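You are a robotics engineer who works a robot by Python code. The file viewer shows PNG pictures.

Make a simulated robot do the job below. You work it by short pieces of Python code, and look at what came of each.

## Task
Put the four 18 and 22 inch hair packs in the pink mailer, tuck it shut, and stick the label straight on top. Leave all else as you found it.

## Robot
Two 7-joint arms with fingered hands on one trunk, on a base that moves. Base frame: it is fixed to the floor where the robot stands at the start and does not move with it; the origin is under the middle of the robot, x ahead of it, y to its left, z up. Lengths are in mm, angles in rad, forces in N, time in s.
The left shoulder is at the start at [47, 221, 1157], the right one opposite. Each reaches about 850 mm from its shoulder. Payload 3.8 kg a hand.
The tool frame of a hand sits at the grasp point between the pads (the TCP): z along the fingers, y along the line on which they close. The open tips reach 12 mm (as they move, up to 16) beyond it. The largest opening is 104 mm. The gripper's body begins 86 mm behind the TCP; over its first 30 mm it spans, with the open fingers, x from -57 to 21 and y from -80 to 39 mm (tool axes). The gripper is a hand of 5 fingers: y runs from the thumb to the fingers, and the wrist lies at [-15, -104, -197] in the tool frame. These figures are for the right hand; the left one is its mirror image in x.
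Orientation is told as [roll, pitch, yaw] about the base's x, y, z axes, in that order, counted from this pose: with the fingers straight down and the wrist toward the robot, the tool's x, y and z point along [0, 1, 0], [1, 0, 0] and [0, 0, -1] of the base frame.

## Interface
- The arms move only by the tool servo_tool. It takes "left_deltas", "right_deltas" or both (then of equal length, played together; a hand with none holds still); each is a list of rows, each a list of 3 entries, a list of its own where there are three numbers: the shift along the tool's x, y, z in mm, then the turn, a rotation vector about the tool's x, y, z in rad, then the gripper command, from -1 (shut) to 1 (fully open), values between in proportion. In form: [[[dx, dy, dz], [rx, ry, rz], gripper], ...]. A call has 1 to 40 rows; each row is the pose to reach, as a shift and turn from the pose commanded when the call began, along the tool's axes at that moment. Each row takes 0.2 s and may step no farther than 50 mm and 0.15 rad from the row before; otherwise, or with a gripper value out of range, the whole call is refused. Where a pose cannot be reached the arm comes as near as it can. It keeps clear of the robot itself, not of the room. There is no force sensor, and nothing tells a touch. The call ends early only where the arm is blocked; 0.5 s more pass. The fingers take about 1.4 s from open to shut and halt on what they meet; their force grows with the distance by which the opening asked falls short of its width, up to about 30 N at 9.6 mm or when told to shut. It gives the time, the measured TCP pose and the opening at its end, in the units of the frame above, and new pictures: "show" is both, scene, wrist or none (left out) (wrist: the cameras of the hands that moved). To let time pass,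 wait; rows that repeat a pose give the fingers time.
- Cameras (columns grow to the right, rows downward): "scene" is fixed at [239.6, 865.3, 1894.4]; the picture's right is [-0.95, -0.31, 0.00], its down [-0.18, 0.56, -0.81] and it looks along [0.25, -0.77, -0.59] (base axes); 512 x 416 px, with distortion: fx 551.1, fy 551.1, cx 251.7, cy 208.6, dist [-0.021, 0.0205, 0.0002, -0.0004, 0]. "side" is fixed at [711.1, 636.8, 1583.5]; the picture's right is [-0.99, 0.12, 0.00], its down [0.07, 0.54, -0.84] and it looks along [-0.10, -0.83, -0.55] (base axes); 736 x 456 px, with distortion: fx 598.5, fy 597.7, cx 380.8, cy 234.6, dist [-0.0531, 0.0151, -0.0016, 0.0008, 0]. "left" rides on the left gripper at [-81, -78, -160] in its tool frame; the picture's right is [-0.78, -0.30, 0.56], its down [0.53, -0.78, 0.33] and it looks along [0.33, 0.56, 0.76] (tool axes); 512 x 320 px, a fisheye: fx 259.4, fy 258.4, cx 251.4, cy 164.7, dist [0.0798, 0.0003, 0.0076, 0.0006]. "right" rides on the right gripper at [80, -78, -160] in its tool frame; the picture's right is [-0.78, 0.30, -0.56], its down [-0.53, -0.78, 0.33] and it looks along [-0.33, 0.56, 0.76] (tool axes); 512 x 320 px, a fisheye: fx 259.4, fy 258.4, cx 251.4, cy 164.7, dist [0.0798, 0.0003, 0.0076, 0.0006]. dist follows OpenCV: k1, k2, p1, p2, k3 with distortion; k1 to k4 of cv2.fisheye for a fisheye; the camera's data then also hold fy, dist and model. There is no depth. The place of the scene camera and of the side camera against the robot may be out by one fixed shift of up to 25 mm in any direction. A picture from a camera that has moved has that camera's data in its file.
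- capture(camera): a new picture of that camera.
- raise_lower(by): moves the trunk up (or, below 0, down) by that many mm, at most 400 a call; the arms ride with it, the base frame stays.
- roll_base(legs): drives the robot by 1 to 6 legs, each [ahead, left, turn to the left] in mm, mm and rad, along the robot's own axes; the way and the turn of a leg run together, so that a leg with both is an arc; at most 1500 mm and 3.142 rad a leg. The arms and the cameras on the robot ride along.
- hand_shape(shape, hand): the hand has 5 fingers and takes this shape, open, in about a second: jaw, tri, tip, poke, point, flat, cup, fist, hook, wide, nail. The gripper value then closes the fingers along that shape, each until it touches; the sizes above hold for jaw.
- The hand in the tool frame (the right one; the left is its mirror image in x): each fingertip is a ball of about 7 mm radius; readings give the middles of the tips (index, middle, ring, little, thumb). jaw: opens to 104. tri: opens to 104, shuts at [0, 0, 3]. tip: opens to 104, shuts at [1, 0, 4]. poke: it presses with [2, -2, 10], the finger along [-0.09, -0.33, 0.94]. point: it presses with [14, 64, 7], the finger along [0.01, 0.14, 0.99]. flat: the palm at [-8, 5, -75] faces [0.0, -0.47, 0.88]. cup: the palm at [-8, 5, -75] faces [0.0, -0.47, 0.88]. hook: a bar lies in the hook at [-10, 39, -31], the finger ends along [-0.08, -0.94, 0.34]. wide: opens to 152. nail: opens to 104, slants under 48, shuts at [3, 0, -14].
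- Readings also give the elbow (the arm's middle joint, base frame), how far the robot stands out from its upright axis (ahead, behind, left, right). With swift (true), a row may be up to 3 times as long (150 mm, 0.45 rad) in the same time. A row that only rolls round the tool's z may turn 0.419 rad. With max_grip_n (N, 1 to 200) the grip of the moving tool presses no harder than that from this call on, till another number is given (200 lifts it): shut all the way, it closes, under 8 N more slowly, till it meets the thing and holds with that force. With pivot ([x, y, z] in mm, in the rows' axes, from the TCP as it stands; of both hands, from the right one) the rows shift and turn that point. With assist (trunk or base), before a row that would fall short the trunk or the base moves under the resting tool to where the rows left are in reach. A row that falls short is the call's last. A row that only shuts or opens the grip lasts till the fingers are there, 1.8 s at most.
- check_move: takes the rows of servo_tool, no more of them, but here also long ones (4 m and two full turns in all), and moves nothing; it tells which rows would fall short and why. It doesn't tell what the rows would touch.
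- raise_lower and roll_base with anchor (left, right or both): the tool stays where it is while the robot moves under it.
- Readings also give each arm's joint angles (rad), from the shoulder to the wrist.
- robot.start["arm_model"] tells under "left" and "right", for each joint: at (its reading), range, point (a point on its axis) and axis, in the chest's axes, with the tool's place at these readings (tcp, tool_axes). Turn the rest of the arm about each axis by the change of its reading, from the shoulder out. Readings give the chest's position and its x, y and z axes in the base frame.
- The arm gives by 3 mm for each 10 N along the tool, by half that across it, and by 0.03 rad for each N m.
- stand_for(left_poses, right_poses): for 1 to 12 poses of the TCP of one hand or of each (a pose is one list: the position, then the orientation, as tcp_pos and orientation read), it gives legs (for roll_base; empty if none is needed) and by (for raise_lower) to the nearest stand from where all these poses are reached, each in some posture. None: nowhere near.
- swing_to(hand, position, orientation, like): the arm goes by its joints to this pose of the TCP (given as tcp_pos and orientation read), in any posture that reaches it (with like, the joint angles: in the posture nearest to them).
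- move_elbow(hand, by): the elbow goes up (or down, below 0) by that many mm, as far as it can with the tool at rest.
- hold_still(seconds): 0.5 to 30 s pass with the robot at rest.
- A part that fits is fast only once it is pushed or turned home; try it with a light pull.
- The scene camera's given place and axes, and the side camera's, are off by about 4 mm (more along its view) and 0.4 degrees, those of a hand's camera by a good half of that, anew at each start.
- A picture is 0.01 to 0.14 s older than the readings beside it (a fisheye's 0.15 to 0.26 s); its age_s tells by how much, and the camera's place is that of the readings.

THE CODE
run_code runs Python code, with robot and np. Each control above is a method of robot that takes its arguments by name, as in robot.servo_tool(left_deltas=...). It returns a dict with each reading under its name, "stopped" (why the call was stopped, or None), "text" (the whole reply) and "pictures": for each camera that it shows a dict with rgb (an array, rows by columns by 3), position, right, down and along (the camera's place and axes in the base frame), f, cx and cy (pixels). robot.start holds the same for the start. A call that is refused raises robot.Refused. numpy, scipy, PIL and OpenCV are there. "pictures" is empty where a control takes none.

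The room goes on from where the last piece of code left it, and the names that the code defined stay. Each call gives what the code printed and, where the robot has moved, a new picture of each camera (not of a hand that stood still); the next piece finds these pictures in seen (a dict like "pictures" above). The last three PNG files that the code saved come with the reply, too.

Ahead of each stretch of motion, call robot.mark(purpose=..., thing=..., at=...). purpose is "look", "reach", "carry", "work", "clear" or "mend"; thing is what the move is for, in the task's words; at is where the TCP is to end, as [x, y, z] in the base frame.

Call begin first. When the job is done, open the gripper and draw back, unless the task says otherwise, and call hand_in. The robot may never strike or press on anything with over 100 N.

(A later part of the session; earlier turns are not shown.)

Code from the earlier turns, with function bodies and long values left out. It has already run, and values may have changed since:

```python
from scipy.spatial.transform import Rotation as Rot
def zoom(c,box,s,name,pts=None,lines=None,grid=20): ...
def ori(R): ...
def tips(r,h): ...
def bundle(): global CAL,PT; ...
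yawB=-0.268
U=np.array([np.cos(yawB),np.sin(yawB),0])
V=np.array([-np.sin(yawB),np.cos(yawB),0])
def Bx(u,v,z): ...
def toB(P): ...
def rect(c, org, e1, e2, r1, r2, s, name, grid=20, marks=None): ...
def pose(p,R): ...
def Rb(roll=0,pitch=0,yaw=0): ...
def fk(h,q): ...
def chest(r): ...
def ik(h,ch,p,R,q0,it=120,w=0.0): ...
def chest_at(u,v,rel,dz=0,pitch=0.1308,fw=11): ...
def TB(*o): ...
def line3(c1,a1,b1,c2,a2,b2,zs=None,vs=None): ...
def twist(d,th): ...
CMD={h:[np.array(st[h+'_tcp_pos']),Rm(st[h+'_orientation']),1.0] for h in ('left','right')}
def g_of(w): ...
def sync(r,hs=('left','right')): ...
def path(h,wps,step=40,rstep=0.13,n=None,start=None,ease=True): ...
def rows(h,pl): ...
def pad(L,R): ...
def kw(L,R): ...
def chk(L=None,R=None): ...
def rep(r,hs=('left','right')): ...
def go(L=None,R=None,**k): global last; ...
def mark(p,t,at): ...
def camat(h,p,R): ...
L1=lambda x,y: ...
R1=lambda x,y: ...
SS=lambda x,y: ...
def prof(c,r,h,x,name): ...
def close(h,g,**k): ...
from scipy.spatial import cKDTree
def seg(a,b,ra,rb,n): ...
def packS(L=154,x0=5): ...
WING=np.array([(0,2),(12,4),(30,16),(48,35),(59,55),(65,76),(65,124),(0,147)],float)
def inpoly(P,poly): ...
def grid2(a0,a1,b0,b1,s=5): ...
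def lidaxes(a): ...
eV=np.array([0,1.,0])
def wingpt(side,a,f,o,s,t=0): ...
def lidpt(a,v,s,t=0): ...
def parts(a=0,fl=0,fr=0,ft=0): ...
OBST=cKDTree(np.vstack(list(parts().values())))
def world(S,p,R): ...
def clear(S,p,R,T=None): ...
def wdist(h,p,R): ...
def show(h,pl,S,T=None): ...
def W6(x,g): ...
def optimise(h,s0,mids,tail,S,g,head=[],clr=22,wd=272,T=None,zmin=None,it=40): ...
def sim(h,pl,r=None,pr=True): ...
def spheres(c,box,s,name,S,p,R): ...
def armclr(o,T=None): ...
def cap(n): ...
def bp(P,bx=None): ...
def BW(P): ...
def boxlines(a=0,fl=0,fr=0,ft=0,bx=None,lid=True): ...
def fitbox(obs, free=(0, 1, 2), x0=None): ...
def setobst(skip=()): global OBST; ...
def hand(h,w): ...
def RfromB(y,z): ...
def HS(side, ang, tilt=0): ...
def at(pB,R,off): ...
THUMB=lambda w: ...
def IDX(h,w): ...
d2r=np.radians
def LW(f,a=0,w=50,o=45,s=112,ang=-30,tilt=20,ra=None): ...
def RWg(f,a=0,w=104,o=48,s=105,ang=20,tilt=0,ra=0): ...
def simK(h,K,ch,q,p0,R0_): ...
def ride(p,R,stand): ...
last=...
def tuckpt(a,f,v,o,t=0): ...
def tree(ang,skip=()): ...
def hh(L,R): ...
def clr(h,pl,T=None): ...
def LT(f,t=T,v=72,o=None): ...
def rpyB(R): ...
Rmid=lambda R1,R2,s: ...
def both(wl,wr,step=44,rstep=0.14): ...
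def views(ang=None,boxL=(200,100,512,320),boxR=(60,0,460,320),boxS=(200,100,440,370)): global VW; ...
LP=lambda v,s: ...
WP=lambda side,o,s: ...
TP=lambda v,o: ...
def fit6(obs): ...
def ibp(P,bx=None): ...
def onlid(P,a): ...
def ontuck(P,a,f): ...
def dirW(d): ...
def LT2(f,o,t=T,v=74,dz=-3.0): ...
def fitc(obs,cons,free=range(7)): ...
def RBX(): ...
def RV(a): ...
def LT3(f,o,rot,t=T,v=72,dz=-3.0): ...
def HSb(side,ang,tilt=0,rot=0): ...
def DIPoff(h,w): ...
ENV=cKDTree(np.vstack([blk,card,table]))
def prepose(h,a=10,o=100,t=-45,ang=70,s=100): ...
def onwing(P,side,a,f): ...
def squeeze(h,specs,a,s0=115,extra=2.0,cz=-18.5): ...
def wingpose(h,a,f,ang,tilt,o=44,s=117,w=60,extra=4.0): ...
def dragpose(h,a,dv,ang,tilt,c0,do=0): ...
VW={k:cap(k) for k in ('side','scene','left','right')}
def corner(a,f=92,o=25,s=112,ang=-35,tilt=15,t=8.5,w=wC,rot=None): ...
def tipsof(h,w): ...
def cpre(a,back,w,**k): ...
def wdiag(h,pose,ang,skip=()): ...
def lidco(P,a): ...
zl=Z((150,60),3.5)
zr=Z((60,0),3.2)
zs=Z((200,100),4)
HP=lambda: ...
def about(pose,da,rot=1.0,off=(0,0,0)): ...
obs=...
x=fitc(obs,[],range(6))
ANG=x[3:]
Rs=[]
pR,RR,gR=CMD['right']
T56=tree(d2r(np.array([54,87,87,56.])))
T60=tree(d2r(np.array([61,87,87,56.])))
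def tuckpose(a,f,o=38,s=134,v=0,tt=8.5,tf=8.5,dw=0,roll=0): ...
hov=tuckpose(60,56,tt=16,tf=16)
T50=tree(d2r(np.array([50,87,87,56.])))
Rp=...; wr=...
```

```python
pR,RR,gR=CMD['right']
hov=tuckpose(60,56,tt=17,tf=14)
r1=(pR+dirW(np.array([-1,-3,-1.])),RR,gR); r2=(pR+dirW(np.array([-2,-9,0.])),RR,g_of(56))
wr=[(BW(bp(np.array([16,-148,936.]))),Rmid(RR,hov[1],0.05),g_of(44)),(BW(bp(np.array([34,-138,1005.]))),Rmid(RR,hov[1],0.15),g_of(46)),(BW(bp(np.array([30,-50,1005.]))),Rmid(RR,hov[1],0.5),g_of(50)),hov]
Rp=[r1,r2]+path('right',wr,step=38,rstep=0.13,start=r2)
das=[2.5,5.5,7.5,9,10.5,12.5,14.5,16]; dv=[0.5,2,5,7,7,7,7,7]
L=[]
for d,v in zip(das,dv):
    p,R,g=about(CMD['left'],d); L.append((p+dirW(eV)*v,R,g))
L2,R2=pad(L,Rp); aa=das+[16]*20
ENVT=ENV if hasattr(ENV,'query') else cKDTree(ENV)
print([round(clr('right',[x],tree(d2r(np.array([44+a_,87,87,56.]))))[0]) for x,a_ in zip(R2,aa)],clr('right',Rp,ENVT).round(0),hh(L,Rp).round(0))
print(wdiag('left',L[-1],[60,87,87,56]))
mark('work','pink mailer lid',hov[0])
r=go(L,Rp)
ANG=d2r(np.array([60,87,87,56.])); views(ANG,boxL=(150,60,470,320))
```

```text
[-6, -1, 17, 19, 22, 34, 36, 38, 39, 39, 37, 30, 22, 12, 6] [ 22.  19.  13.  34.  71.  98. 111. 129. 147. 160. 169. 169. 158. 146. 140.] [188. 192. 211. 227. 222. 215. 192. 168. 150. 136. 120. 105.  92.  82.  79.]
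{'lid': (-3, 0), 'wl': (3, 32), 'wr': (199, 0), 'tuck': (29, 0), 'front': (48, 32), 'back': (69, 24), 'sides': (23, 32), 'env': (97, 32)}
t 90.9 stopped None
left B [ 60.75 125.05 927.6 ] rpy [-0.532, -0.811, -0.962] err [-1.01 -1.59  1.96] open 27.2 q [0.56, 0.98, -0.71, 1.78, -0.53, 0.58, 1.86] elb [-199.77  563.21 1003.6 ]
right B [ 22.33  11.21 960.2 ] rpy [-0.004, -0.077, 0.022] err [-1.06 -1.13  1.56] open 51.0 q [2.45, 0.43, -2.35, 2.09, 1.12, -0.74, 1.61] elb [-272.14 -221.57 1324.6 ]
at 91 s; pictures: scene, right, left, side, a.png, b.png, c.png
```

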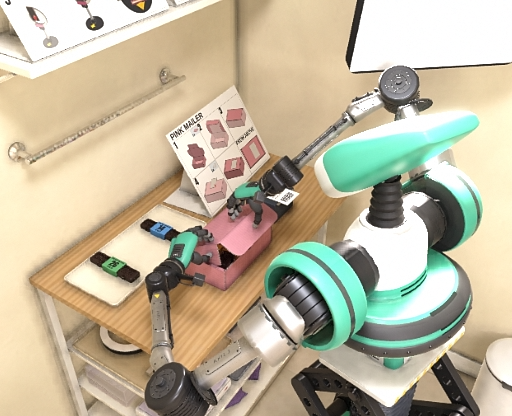

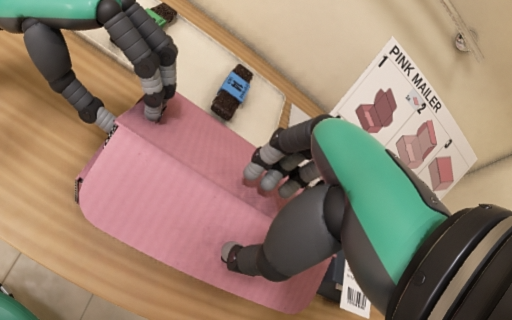

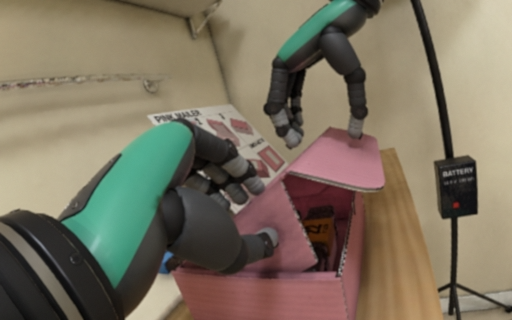

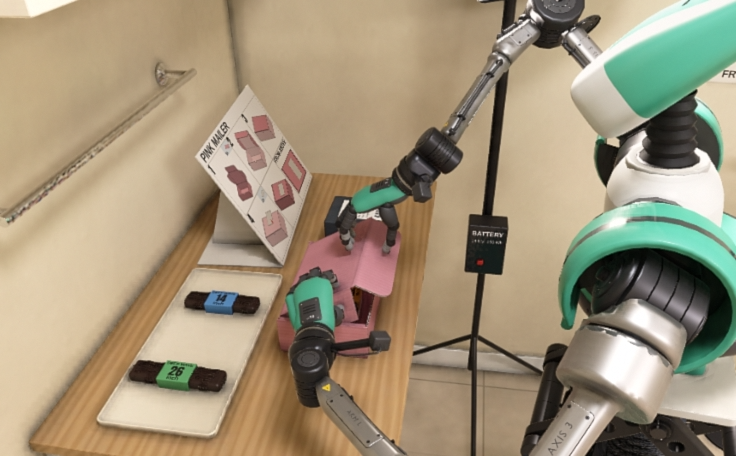

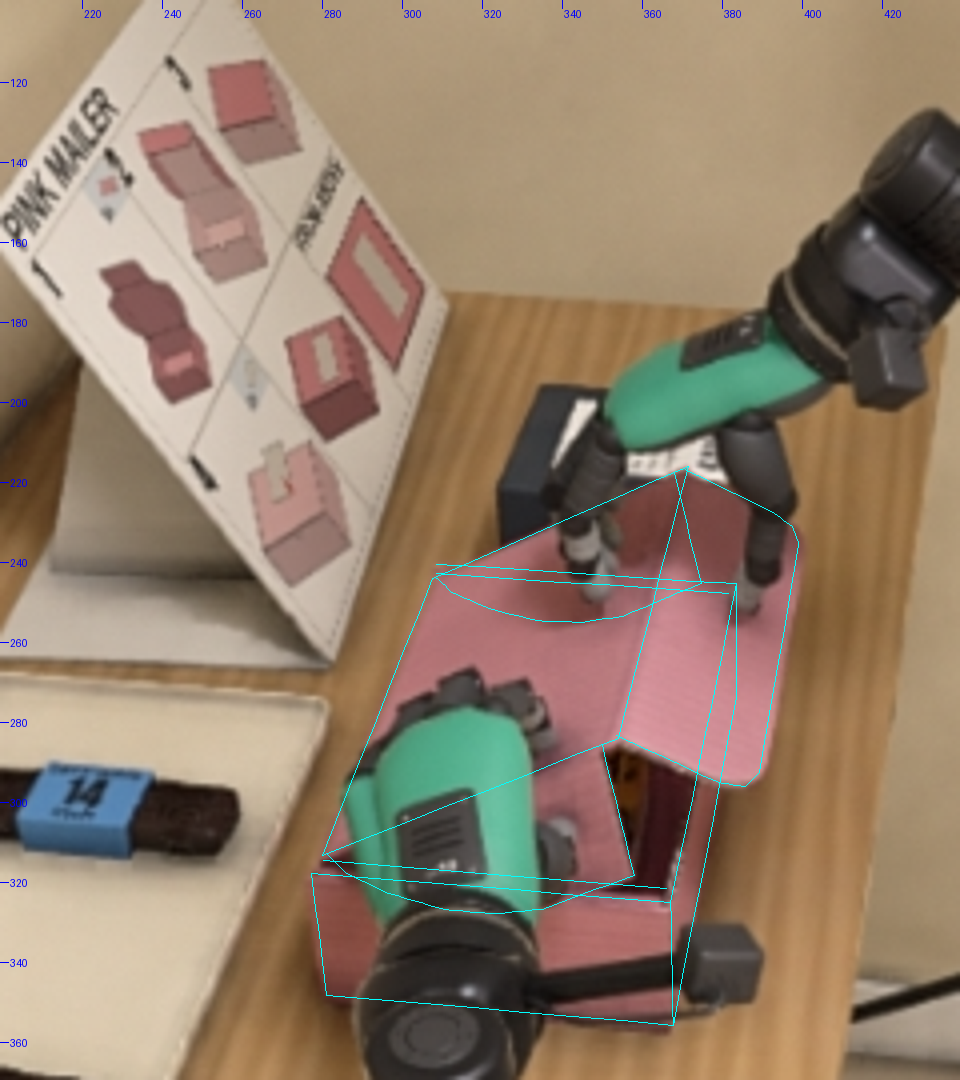

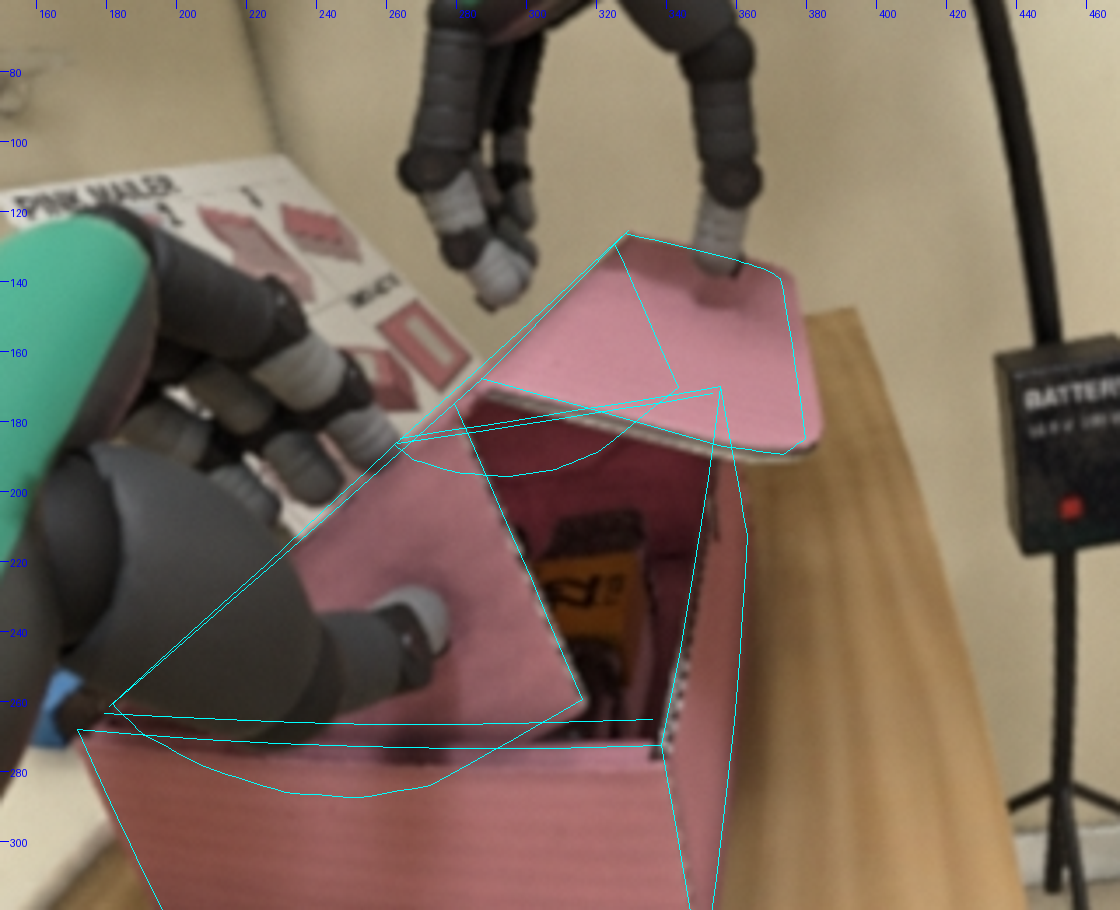

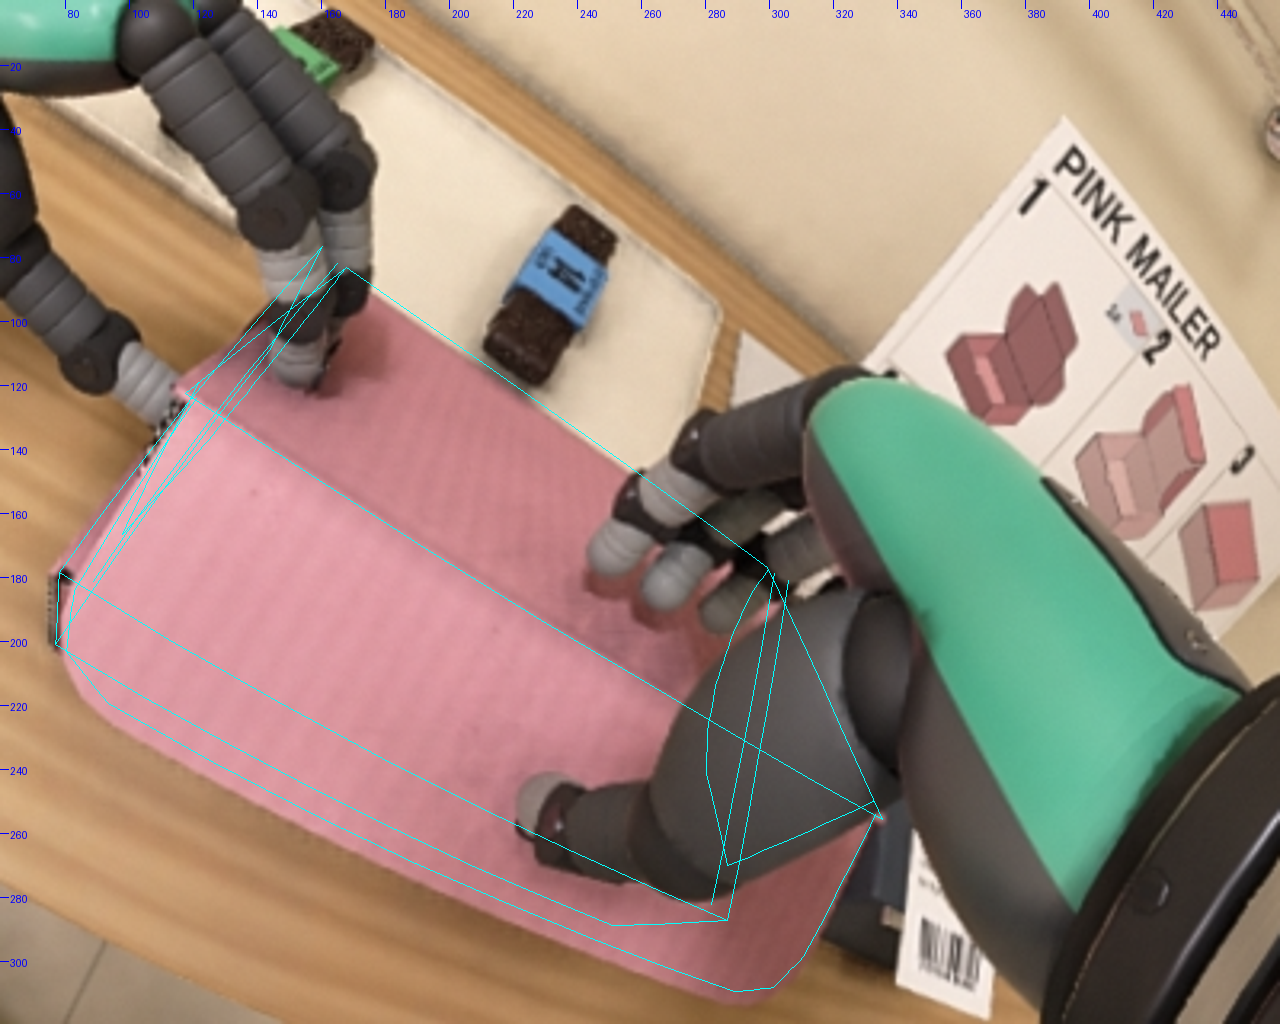

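```python
obs=[(VW['left'],zl(588,706),WP(1,65,124)),(VW['left'],zl(478,388),LP(109,153.8)),(VW['left'],zl(628,234),LP(-109,153.8)),
(VW['left'],zl(666,768),np.array([0,123.5,878.])),(VW['left'],zl(82,738),np.array([159,123.5,878.])),
(VW['right'],zr(180,388),LP(109,153.8)),(VW['right'],zr(52,572),np.array([0,123.5,878.])),(VW['right'],zr(878,818),LP(-109,153.8)),
(VW['side'],zs(618,740),LP(109,153.8)),(VW['side'],zs(687,468),LP(-109,153.8)),(VW['side'],zs(634,876),WP(1,65,124)),
(VW['side'],zs(671,1028),np.array([0,123.5,805.])),(VW['side'],zs(324,997),np.array([159,123.5,805.])),(VW['side'],zs(671,908),np.array([0,123.5,878.]))]
x=fitc(obs,[],range(5))
BOX=x[:3]; ANG=x[3:]; setobst()
print(lidco(toB(tips(last,'left')),np.degrees(x[3])).round(0).tolist())
print(lidco(toB(tips(last,'right')),np.degrees(x[3])).round(0).tolist())
print(ibp(toB(tips(last,'right'))).round(0).tolist())
zoom(VW['scene'],(140,140,310,300),6,'a.png',lines=boxlines(*ANG))
print(np.round(OBST.data.min(0)),np.round(ENVT.data.min(0)),np.round(ENVT.data.max(0)))
rect(VW['side'],Bx(0,0,815),-V,-U,(-400,150),(-460,-140),2,'b.png',20)
```

```text
fit [ 6.7 16.1] deg [ 1.4 59.8 87.4 87.  56. ] res [-1.  -0.5  0.4 -1.8  0.1 -0.6 -0.4 -4.  -2.  -1.   0.2  0.6 -0.9 -0.7 -1.6 -0.3 -0.2  0.2  0.3  0.8  0.4  0.6  0.8  0.5  0.9  0.4  0.2 -0.2]
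[[117.0, 93.0, -6.0], [101.0, 96.0, -9.0], [86.0, 102.0, -14.0], [74.0, 113.0, -25.0], [110.0, 119.0, 27.0]]
[[134.0, 3.0, -16.0], [134.0, -15.0, -16.0], [136.0, -33.0, -19.0], [142.0, -47.0, -29.0], [189.0, -3.0, 20.0]]
[[49.0, 4.0, 959.0], [49.0, -14.0, 959.0], [48.0, -32.0, 963.0], [49.0, -47.0, 975.0], [-16.0, -3.0, 955.0]]
[ -30. -108.  805.] [ -75. -550.  805.] [ 500.  412. 1064.]
at 91 s; pictures: a.png, b.png
```

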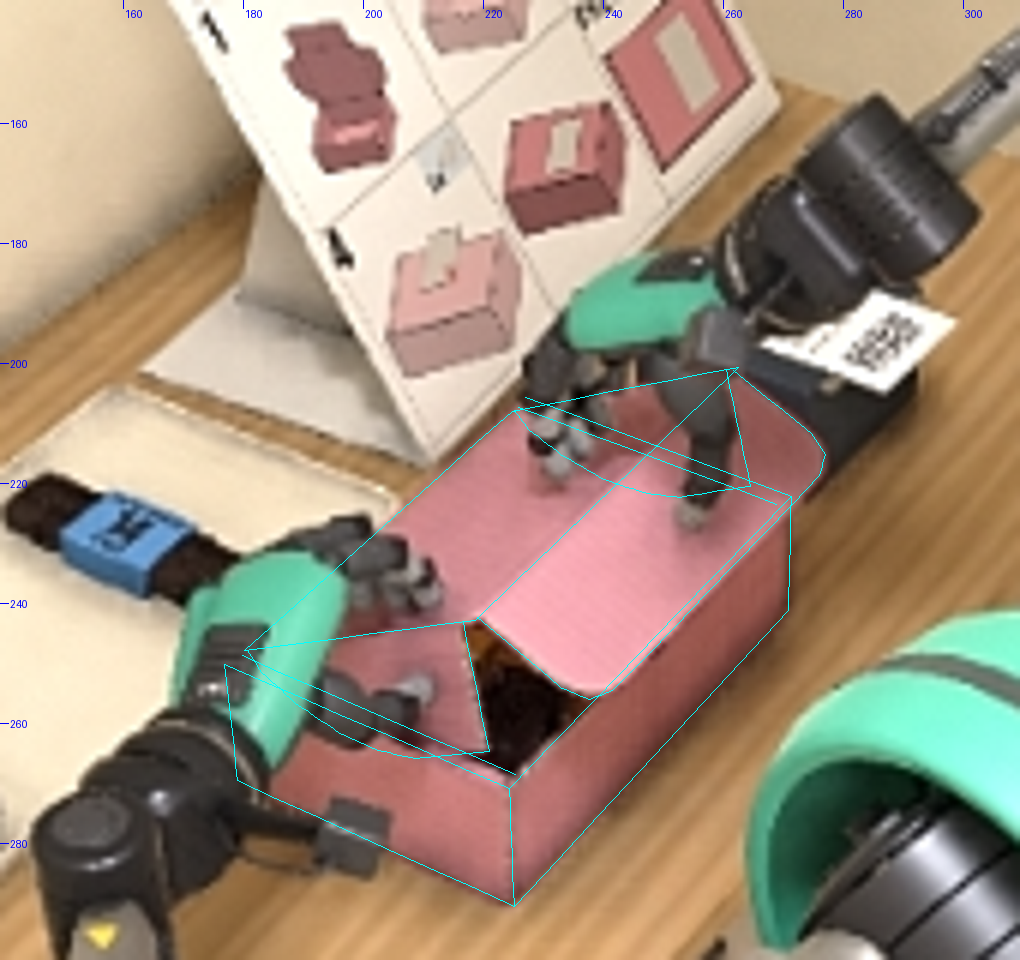

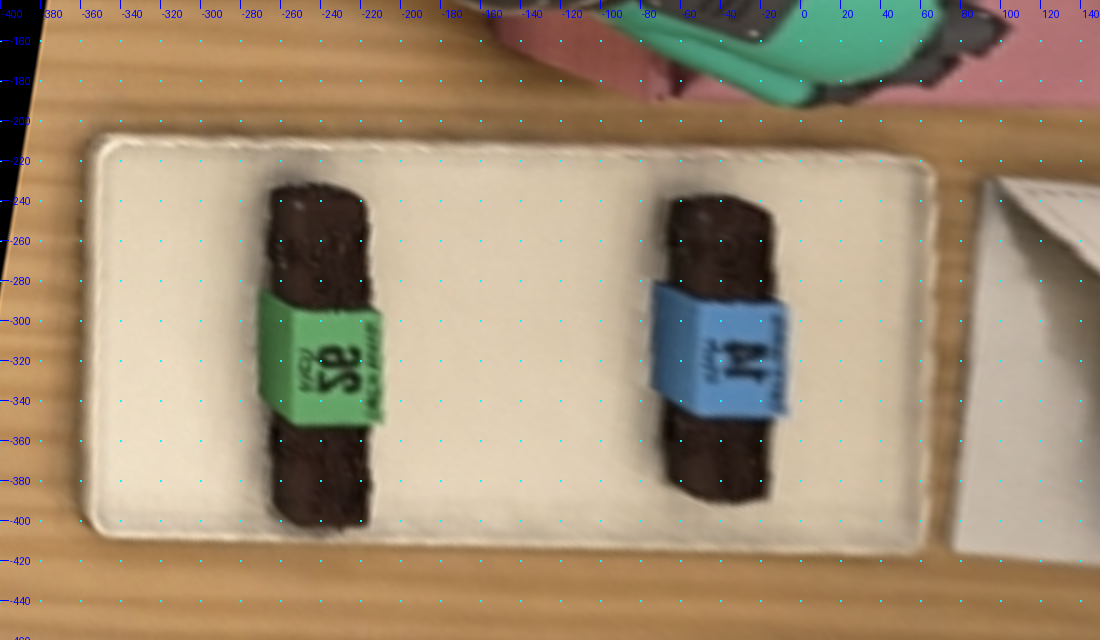

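```python
def backstop(v=2,z=866,gap=0,ang=-35,tilt=45,w=0):
    R=HSb(1,ang,tilt); return at(bp(np.array([159+7+gap,v,z])),R,THUMB(w)),R,g_of(w)
pL,RL,gL=CMD['left']; bs=backstop()
def th(pb,R,w): return at(bp(np.array(pb,float)),R,THUMB(w)),R,g_of(w)
print(ibp(world(np.array([THUMB(28)]),pL,RL)))
wl=[th([62,136,922],Rmid(RL,bs[1],0.08),26),th([135,135,925],Rmid(RL,bs[1],0.45),12),th([176,70,905],Rmid(RL,bs[1],0.85),0),th([173,12,874],bs[1],0),bs]
L=path('left',wl,step=38,rstep=0.13)
hold=tuckpose(60,56,tt=10,tf=8)
Rp=path('right',[hold],n=2)
print(len(L),clr('left',L).round(0),clr('left',L,ENVT).round(0),hh(L,Rp).round(0))
o=sim('left',L); print(armclr(o).round(0)); print(wdiag('left',bs,[60,87,87,56]))
Wd=world(hand('left',0),bs[0],bs[1]); S=hand('left',0); i=np.argsort(Wd[:,2]-S[:,3])[:6]; print(np.c_[Wd[i],S[i,3]].round(0))
chk(L,Rp)
```

```text
[[ 49.28 121.14 908.65]]
9 [11. 18. 25. 30. 30. 28. 16.  5. -4.] [108. 111. 112. 106.  95.  81.  64.  44.  35.] [ 92. 104. 123. 137. 140. 139. 128. 118. 103.]
[0.61, 1.03, -0.73, 1.77, -0.53, 0.58, 1.96] 0 elb [-195.61  570.52 1016.74] wr [ 54.53 359.63 979.45]
[0.78, 1.02, -0.86, 1.68, -0.61, 0.59, 2.17] 0 elb [-174.79  563.12 1030.95] wr [ 81.74 359.97 994.13]
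[0.95, 0.98, -0.98, 1.56, -0.7, 0.62, 2.37] 0 elb [-152.55  549.06 1042.43] wr [ 112.32  356.72 1006.61]
[1.08, 0.94, -1.09, 1.45, -0.78, 0.65, 2.56] 0 elb [-134.01  534.66 1053.61] wr [ 135.89  349.5  1017.53]
[1.2, 0.85, -1.2, 1.34, -0.86, 0.68, 2.75] 0 elb [-112.91  510.49 1062.28] wr [ 156.85  325.53 1024.17]
[1.3, 0.73, -1.3, 1.22, -0.93, 0.69, 2.92] 0 elb [ -92.42  477.38 1069.53] wr [ 174.2   289.12 1025.86]
[1.47, 0.63, -1.59, 1.12, -0.77, 0.63, 2.98] 0 elb [ -72.93  444.64 1095.86] wr [ 180.67  248.8  1019.89]
[1.53, 0.5, -1.75, 1.01, -0.64, 0.59, 2.98] 0 elb [ -63.15  408.89 1103.19] wr [ 182.79  212.66 1006.01]
[1.52, 0.48, -1.77, 1.02, -0.62, 0.56, 2.98] 0 elb [ -62.68  402.38 1100.33] wr [176.01 200.57 996.73]
[206. 211. 216. 217. 204. 180. 149. 118. 102.]
{'lid': (-3, 34), 'wl': (45, 54), 'wr': (93, 0), 'tuck': (122, 59), 'front': (147, 34), 'back': (-4, 33), 'sides': (45, 54), 'env': (36, 16)}
[[208.  48. 848.   7.]
 [197.  30. 848.   7.]
 [205.  32. 854.   8.]
 [219.  48. 854.   8.]
 [188.  18. 857.   7.]
 [230.  48. 860.   8.]]
every row is in reach
left fingertips at the last pose, as now bent (base frame): [[783.0, -305.0, 871.0], [792.0, -297.0, 859.0], [802.0, -287.0, 850.0], [819.0, -276.0, 847.0], [759.0, -270.0, 867.0]]
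right fingertips at the last pose, as now bent (base frame): [[656.0, -246.0, 954.0], [651.0, -264.0, 954.0], [647.0, -280.0, 958.0], [644.0, -295.0, 970.0], [590.0, -237.0, 948.0]]
at 91 s; pictures: scene, side
```

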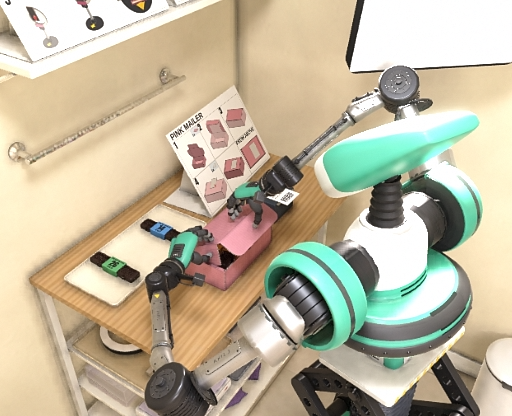

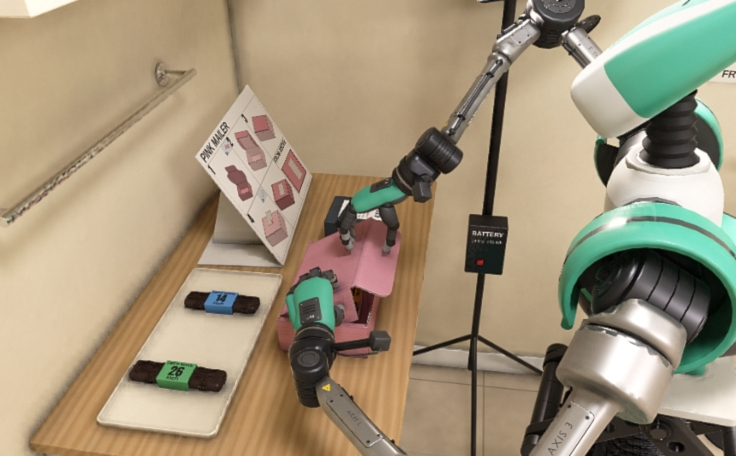

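```python
for ang,tilt,w,z in [(-35,45,0,866),(-35,35,0,866),(-40,35,0,868),(-40,35,16,868),(-45,40,10,868)]:
    bs=backstop(z=z,ang=ang,tilt=tilt,w=w); S=hand('left',w); Wd=ibp(world(S,bs[0],bs[1]))
    print(ang,tilt,w,np.c_[Wd[32:37],S[32:37,3]].round(0).tolist(),'low',np.c_[Wd,S[:,3]][[16,24]].round(0).tolist(),'wd %.0f'%wdist('left',bs[0],bs[1]))
    q,e,pts=ik('left',chest(last),bs[0],bs[1],[1.5,0.5,-1.7,1.05,-0.6,0.56,2.9]); print('   ',q.round(2),round(e))
```

```text
-35 45 0 [[166.0, 2.0, 866.0, 7.0], [163.0, 14.0, 875.0, 8.0], [159.0, 26.0, 885.0, 9.0], [162.0, 33.0, 894.0, 11.0], [164.0, 40.0, 902.0, 12.0]] low [[190.0, 12.0, 848.0, 7.0], [202.0, 29.0, 848.0, 7.0]] wd 570
    [ 1.52  0.48 -1.77  1.02 -0.62  0.56  2.98] 0
-35 35 0 [[166.0, 2.0, 866.0, 7.0], [163.0, 15.0, 874.0, 8.0], [161.0, 29.0, 882.0, 9.0], [164.0, 37.0, 889.0, 11.0], [168.0, 44.0, 897.0, 12.0]] low [[188.0, 9.0, 845.0, 7.0], [200.0, 26.0, 841.0, 7.0]] wd 584
    [ 1.39  0.45 -1.61  0.89 -0.5   0.67  2.84] 0
-40 35 0 [[166.0, 2.0, 868.0, 7.0], [165.0, 15.0, 876.0, 8.0], [163.0, 29.0, 884.0, 9.0], [167.0, 37.0, 891.0, 11.0], [171.0, 44.0, 899.0, 12.0]] low [[189.0, 7.0, 847.0, 7.0], [202.0, 23.0, 843.0, 7.0]] wd 600
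    [ 1.39  0.37 -1.58  0.73 -0.49  0.83  2.77] 0
-40 35 16 [[166.0, 2.0, 868.0, 7.0], [166.0, 14.0, 876.0, 8.0], [166.0, 27.0, 884.0, 9.0], [171.0, 34.0, 891.0, 11.0], [175.0, 41.0, 899.0, 12.0]] low [[201.0, -3.0, 847.0, 7.0], [214.0, 13.0, 843.0, 7.0]] wd 607
    [ 1.39  0.32 -1.57  0.63 -0.48  0.87  2.75] 0
-45 40 10 [[166.0, 2.0, 868.0, 7.0], [166.0, 14.0, 877.0, 8.0], [166.0, 27.0, 885.0, 9.0], [171.0, 33.0, 894.0, 11.0], [175.0, 39.0, 902.0, 12.0]] low [[197.0, -1.0, 848.0, 7.0], [212.0, 14.0, 846.0, 7.0]] wd 612
    [ 1.43  0.26 -1.6   0.55 -0.53  0.95  2.71] 0
at 91 s; pictures: none, as the robot has not moved
```

```python
bs=backstop(v=-4,z=866,gap=3,ang=-35,tilt=39,w=12)
wl=[th([62,136,922],Rmid(RL,bs[1],0.08),26),th([135,135,925],Rmid(RL,bs[1],0.45),18),th([178,70,903],Rmid(RL,bs[1],0.85),12),th([177,10,873],bs[1],12),bs]
L=[(pL,RL,gL)]+path('left',wl,step=38,rstep=0.13)
hold=tuckpose(60,56,tt=10,tf=7.5,v=2)
Rp=path('right',[hold],n=2)
print(len(L),clr('left',L).round(0),clr('left',L,ENVT).round(0),hh(L,Rp).round(0))
o=sim('left',L[-2:]); print(np.c_[world(hand('left',12),bs[0],bs[1])[[16,24,26]]].round(0))
mark('reach','pink mailer back wall',bs[0])
r=go(L,Rp)
views(ANG,boxL=(150,60,470,320))
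```

```text
11 [-3. 10. 17. 22. 30. 30. 29. 24. 14.  9. -1.] [ 95. 107. 110. 111. 110. 101.  88.  72.  54.  36.  30.] [ 77.  88.  99. 115. 132. 140. 144. 139. 131. 128. 117.]
[1.36, 0.42, -1.44, 0.83, -0.77, 0.74, 2.96] 0 elb [ -70.16  387.43 1064.68] wr [198.66 214.22 986.14]
[1.35, 0.41, -1.45, 0.85, -0.78, 0.7, 2.97] 0 elb [ -70.82  383.9  1061.77] wr [191.25 202.   980.13]
[[209.  16. 846.]
 [220.  34. 844.]
 [241.  36. 854.]]
t 93.6 stopped None
left B [186.07   6.71 868.3 ] rpy [-0.89, 0.0, -0.588] err [-1.95 -1.93  0.6 ] open 12.3 q [1.31, 0.41, -1.36, 0.87, -0.89, 0.72, 3.01] elb [ -73.75  383.36 1056.3 ]
right B [ 22.69  15.56 953.4 ] rpy [-0.001, -0.096, 0.021] err [ 1.   -1.53  0.72] open 45.7 q [2.39, 0.46, -2.3, 2.1, 1.04, -0.79, 1.64] elb [-266.36 -226.   1312.1 ]
at 94 s; pictures: scene, right, left, side, a.png, b.png, c.png
```

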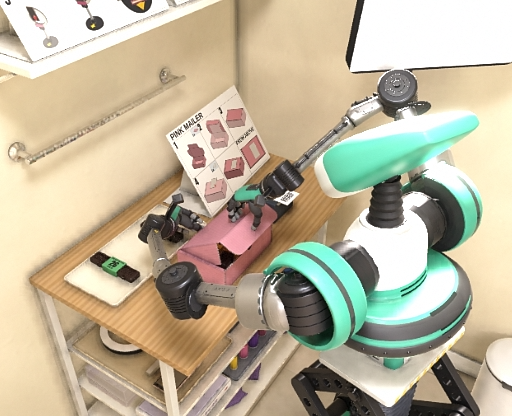

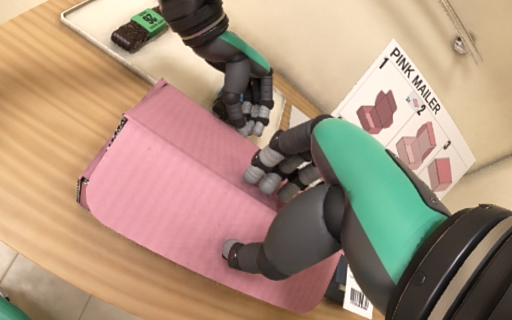

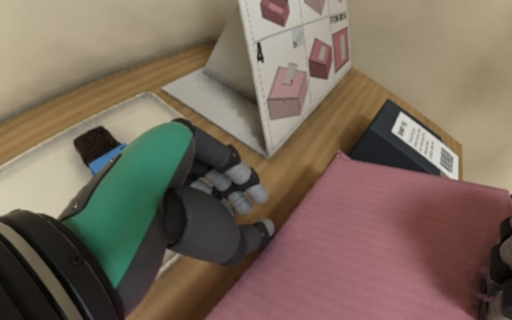

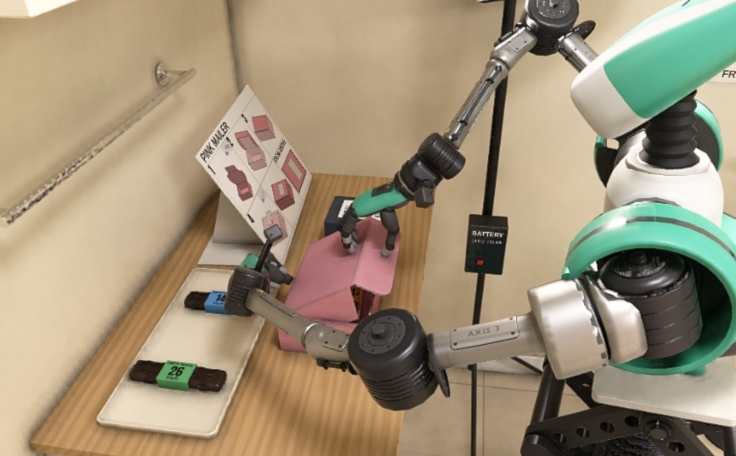

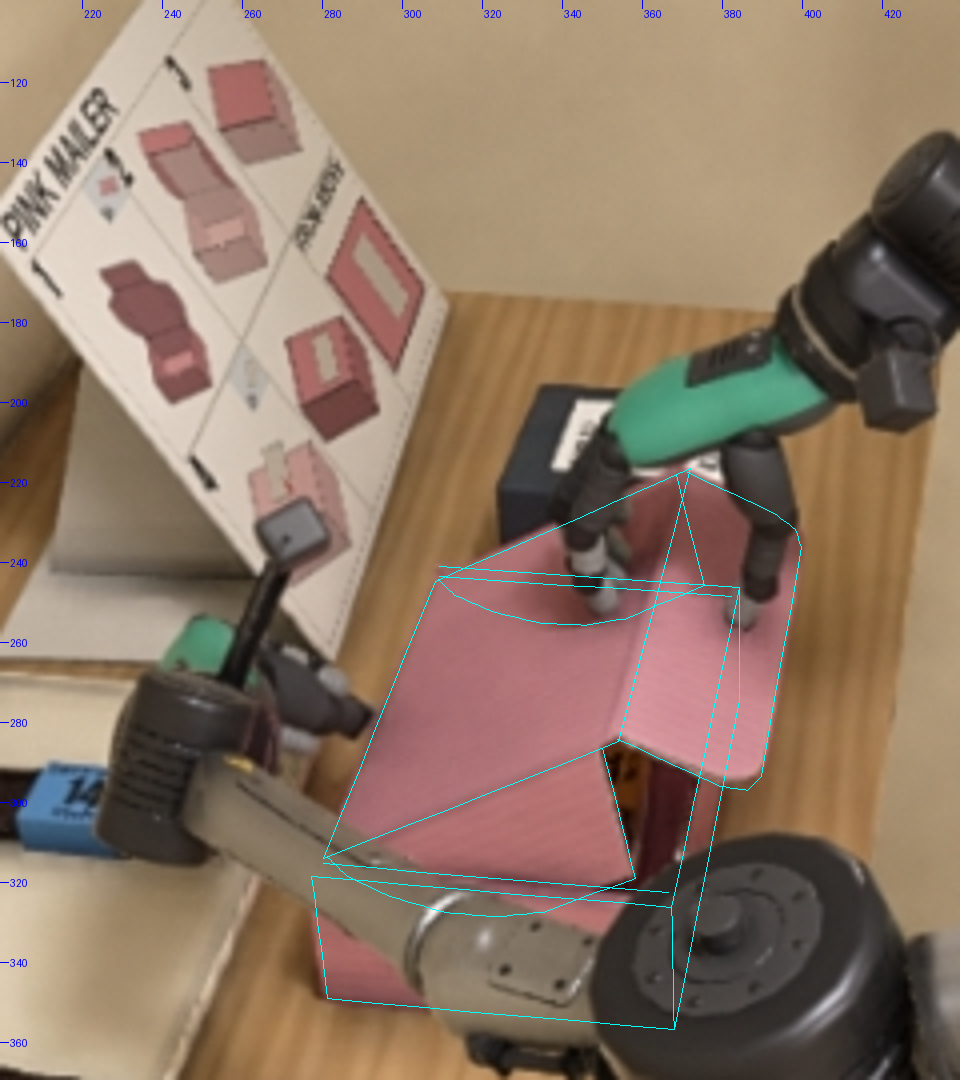

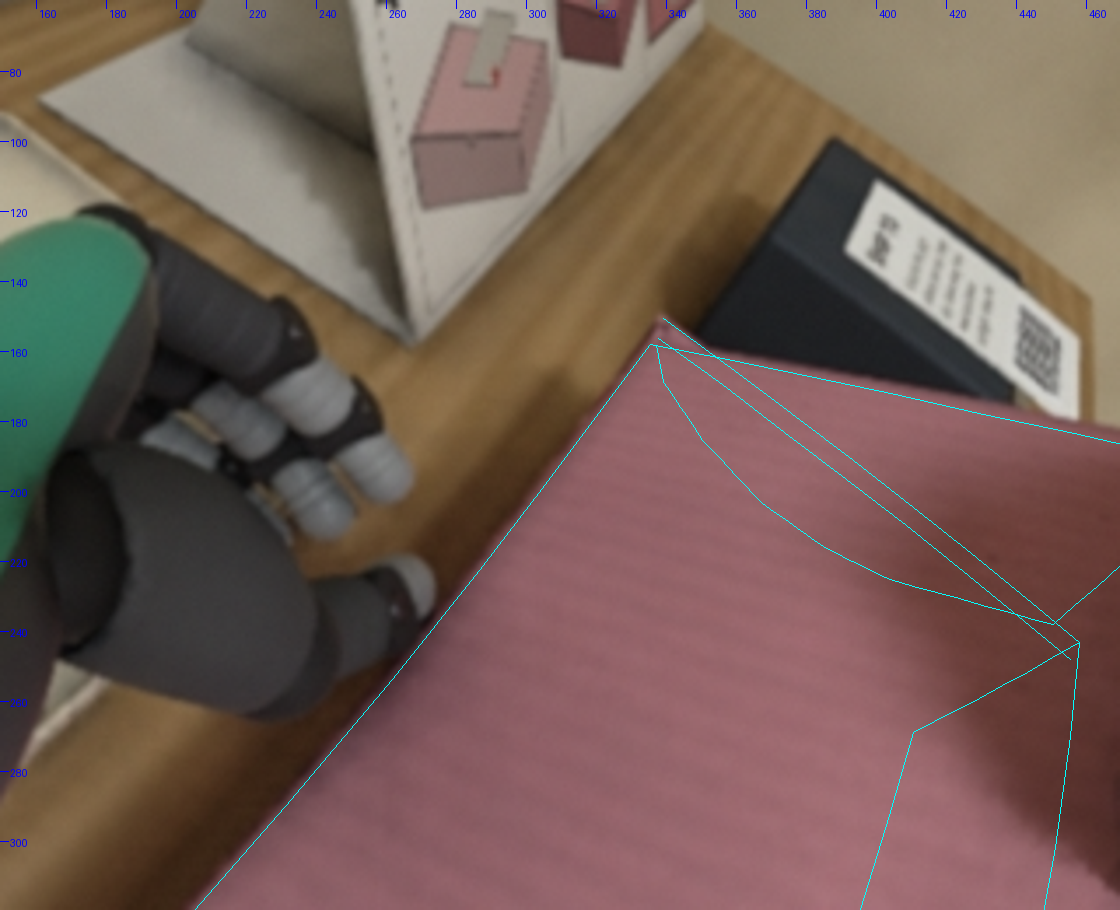

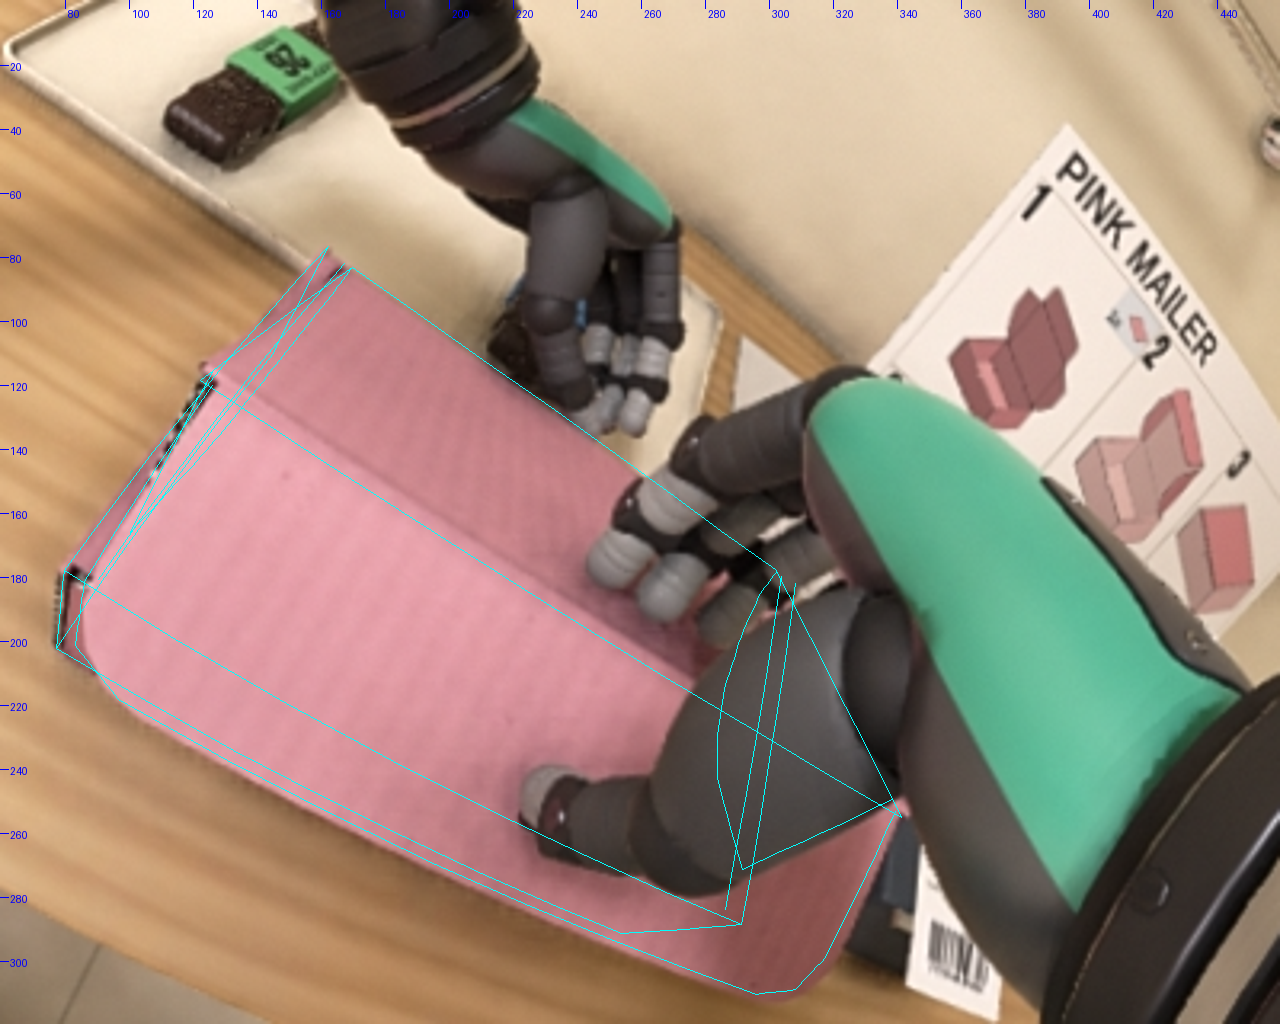

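```python
from scipy.optimize import brentq
def tuckw(a,f,w,o=39,v=2,tt=8.5,tf=8.0,du=0):
    s=brentq(lambda s:52*(tuckpose(a,f,o=o,s=s,v=v,tt=tt,tf=tf)[2]+1)-w,95,153)
    p,R,g=tuckpose(a,f,o=o,s=s,v=v,tt=tt,tf=tf); return (p+dirW(np.array([du,0,0.])),R,g),s
Rp=[]
for f,w,tt,du in [(61,46,8.5,0),(71,46,8,0.5),(81,42.5,7.5,1.5),(91,39,7,3),(100,39,6.5,4),(107,35.5,6,5),(110,35.5,6,5.5)]:
    ps,s=tuckw(60,f,w,tt=tt,du=du); Rp.append(ps); print(f,round(s),ibp(toB(ps[0])).round(0))
o=sim('right',Rp)
mark('work','pink mailer tuck flap',Rp[-1][0])
r=go(None,Rp,max_grip_n=20)
ANG=d2r(np.array([60,87,87,106.])); views(ANG,boxL=(200,60,512,320))
```

```text
61 134 [ 15.   2. 950.]
71 132 [ 18.   3. 946.]
81 134 [ 20.   3. 944.]
91 136 [ 22.   3. 941.]
100 130 [ 29.   2. 938.]
107 133 [ 30.   2. 937.]
110 130 [ 33.   2. 936.]
[2.36, 0.48, -2.31, 2.16, 0.84, -0.84, 1.79] 0 elb [-264.29 -234.67 1304.3 ] wr [-116.41   -1.21 1125.26]
[2.31, 0.5, -2.31, 2.2, 0.63, -0.91, 1.92] 0 elb [-260.53 -240.37 1292.38] wr [-129.91   -1.53 1107.12]
[2.23, 0.52, -2.33, 2.26, 0.35, -1.05, 2.06] 0 elb [-254.26 -247.21 1273.04] wr [-150.68   -2.   1079.21]
[2.14, 0.51, -2.36, 2.28, 0.09, -1.21, 2.18] 0 elb [-244.3  -249.15 1250.24] wr [-168.05   -2.51 1045.85]
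[2.12, 0.5, -2.37, 2.25, 0.06, -1.22, 2.19] 0 elb [-240.38 -246.94 1245.47] wr [-163.52   -2.31 1038.91]
[2.04, 0.48, -2.4, 2.24, -0.15, -1.36, 2.26] 0 elb [-230.53 -243.76 1225.24] wr [-174.33   -2.61 1008.19]
[2.05, 0.48, -2.4, 2.23, -0.12, -1.33, 2.25] 0 elb [-231.1  -243.58 1227.5 ] wr [-169.79   -2.46 1011.81]
Traceback (most recent call last):
  File "code81", line 10, in <module>
    r=go(None,Rp,max_grip_n=20)
  File "code10", line 44, in go
    r=robot.servo_tool(**kw(L,R),**k); last=r
Refused: row 3 steps farther than a row can; nothing moved
at 94 s; pictures: scene, side
```

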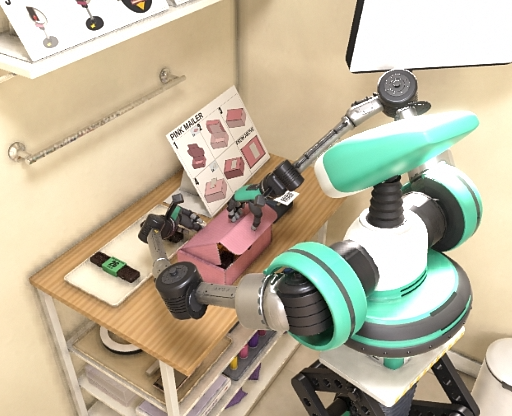

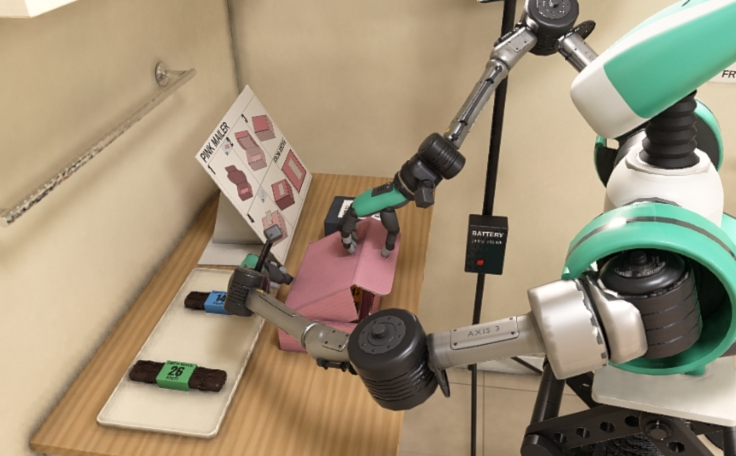

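```python
Rp=[]
for f,tt,du,w in [(61,8.5,0,46),(69,8,0.5,46),(78,7.5,1.5,42.6),(87,7,2.5,42.6),(95,7,3.5,39.2),(102,6.5,4.5,39.2),(107,6,5,35.8),(110,6,5.5,35.8)]:
    p,R,g=tuckpose(60,f,o=39,s=132.5,v=2,tt=tt,tf=8); Rp.append((p+dirW(np.array([du,0,0.])),R,g_of(w))); print(f,round(52*(g+1),1),w,ibp(toB(Rp[-1][0])).round(0))
mark('work','pink mailer tuck flap',Rp[-1][0])
r=go(None,Rp,max_grip_n=20)
ANG=d2r(np.array([60,87,87,106.])); views(ANG,boxL=(200,60,512,320))
```

```text
61 47.0 46 [ 16.   2. 950.]
69 45.7 46 [ 17.   2. 947.]
78 43.9 42.6 [ 20.   3. 944.]
87 41.7 42.6 [ 23.   2. 942.]
95 39.7 39.2 [ 26.   2. 940.]
102 37.5 39.2 [ 29.   3. 938.]
107 35.7 35.8 [ 31.   2. 937.]
110 34.7 35.8 [ 32.   3. 937.]
t 95.7 stopped None
right B [ 35.54  17.85 937.2 ] rpy [0.003, -0.789, 0.024] err [-3.21  0.35  0.27] open 36.5 q [1.84, 0.64, -2.21, 2.25, -0.26, -1.34, 2.06] elb [-252.31 -280.21 1167.  ]
at 96 s; pictures: scene, right, side, a.png, b.png, c.png
```

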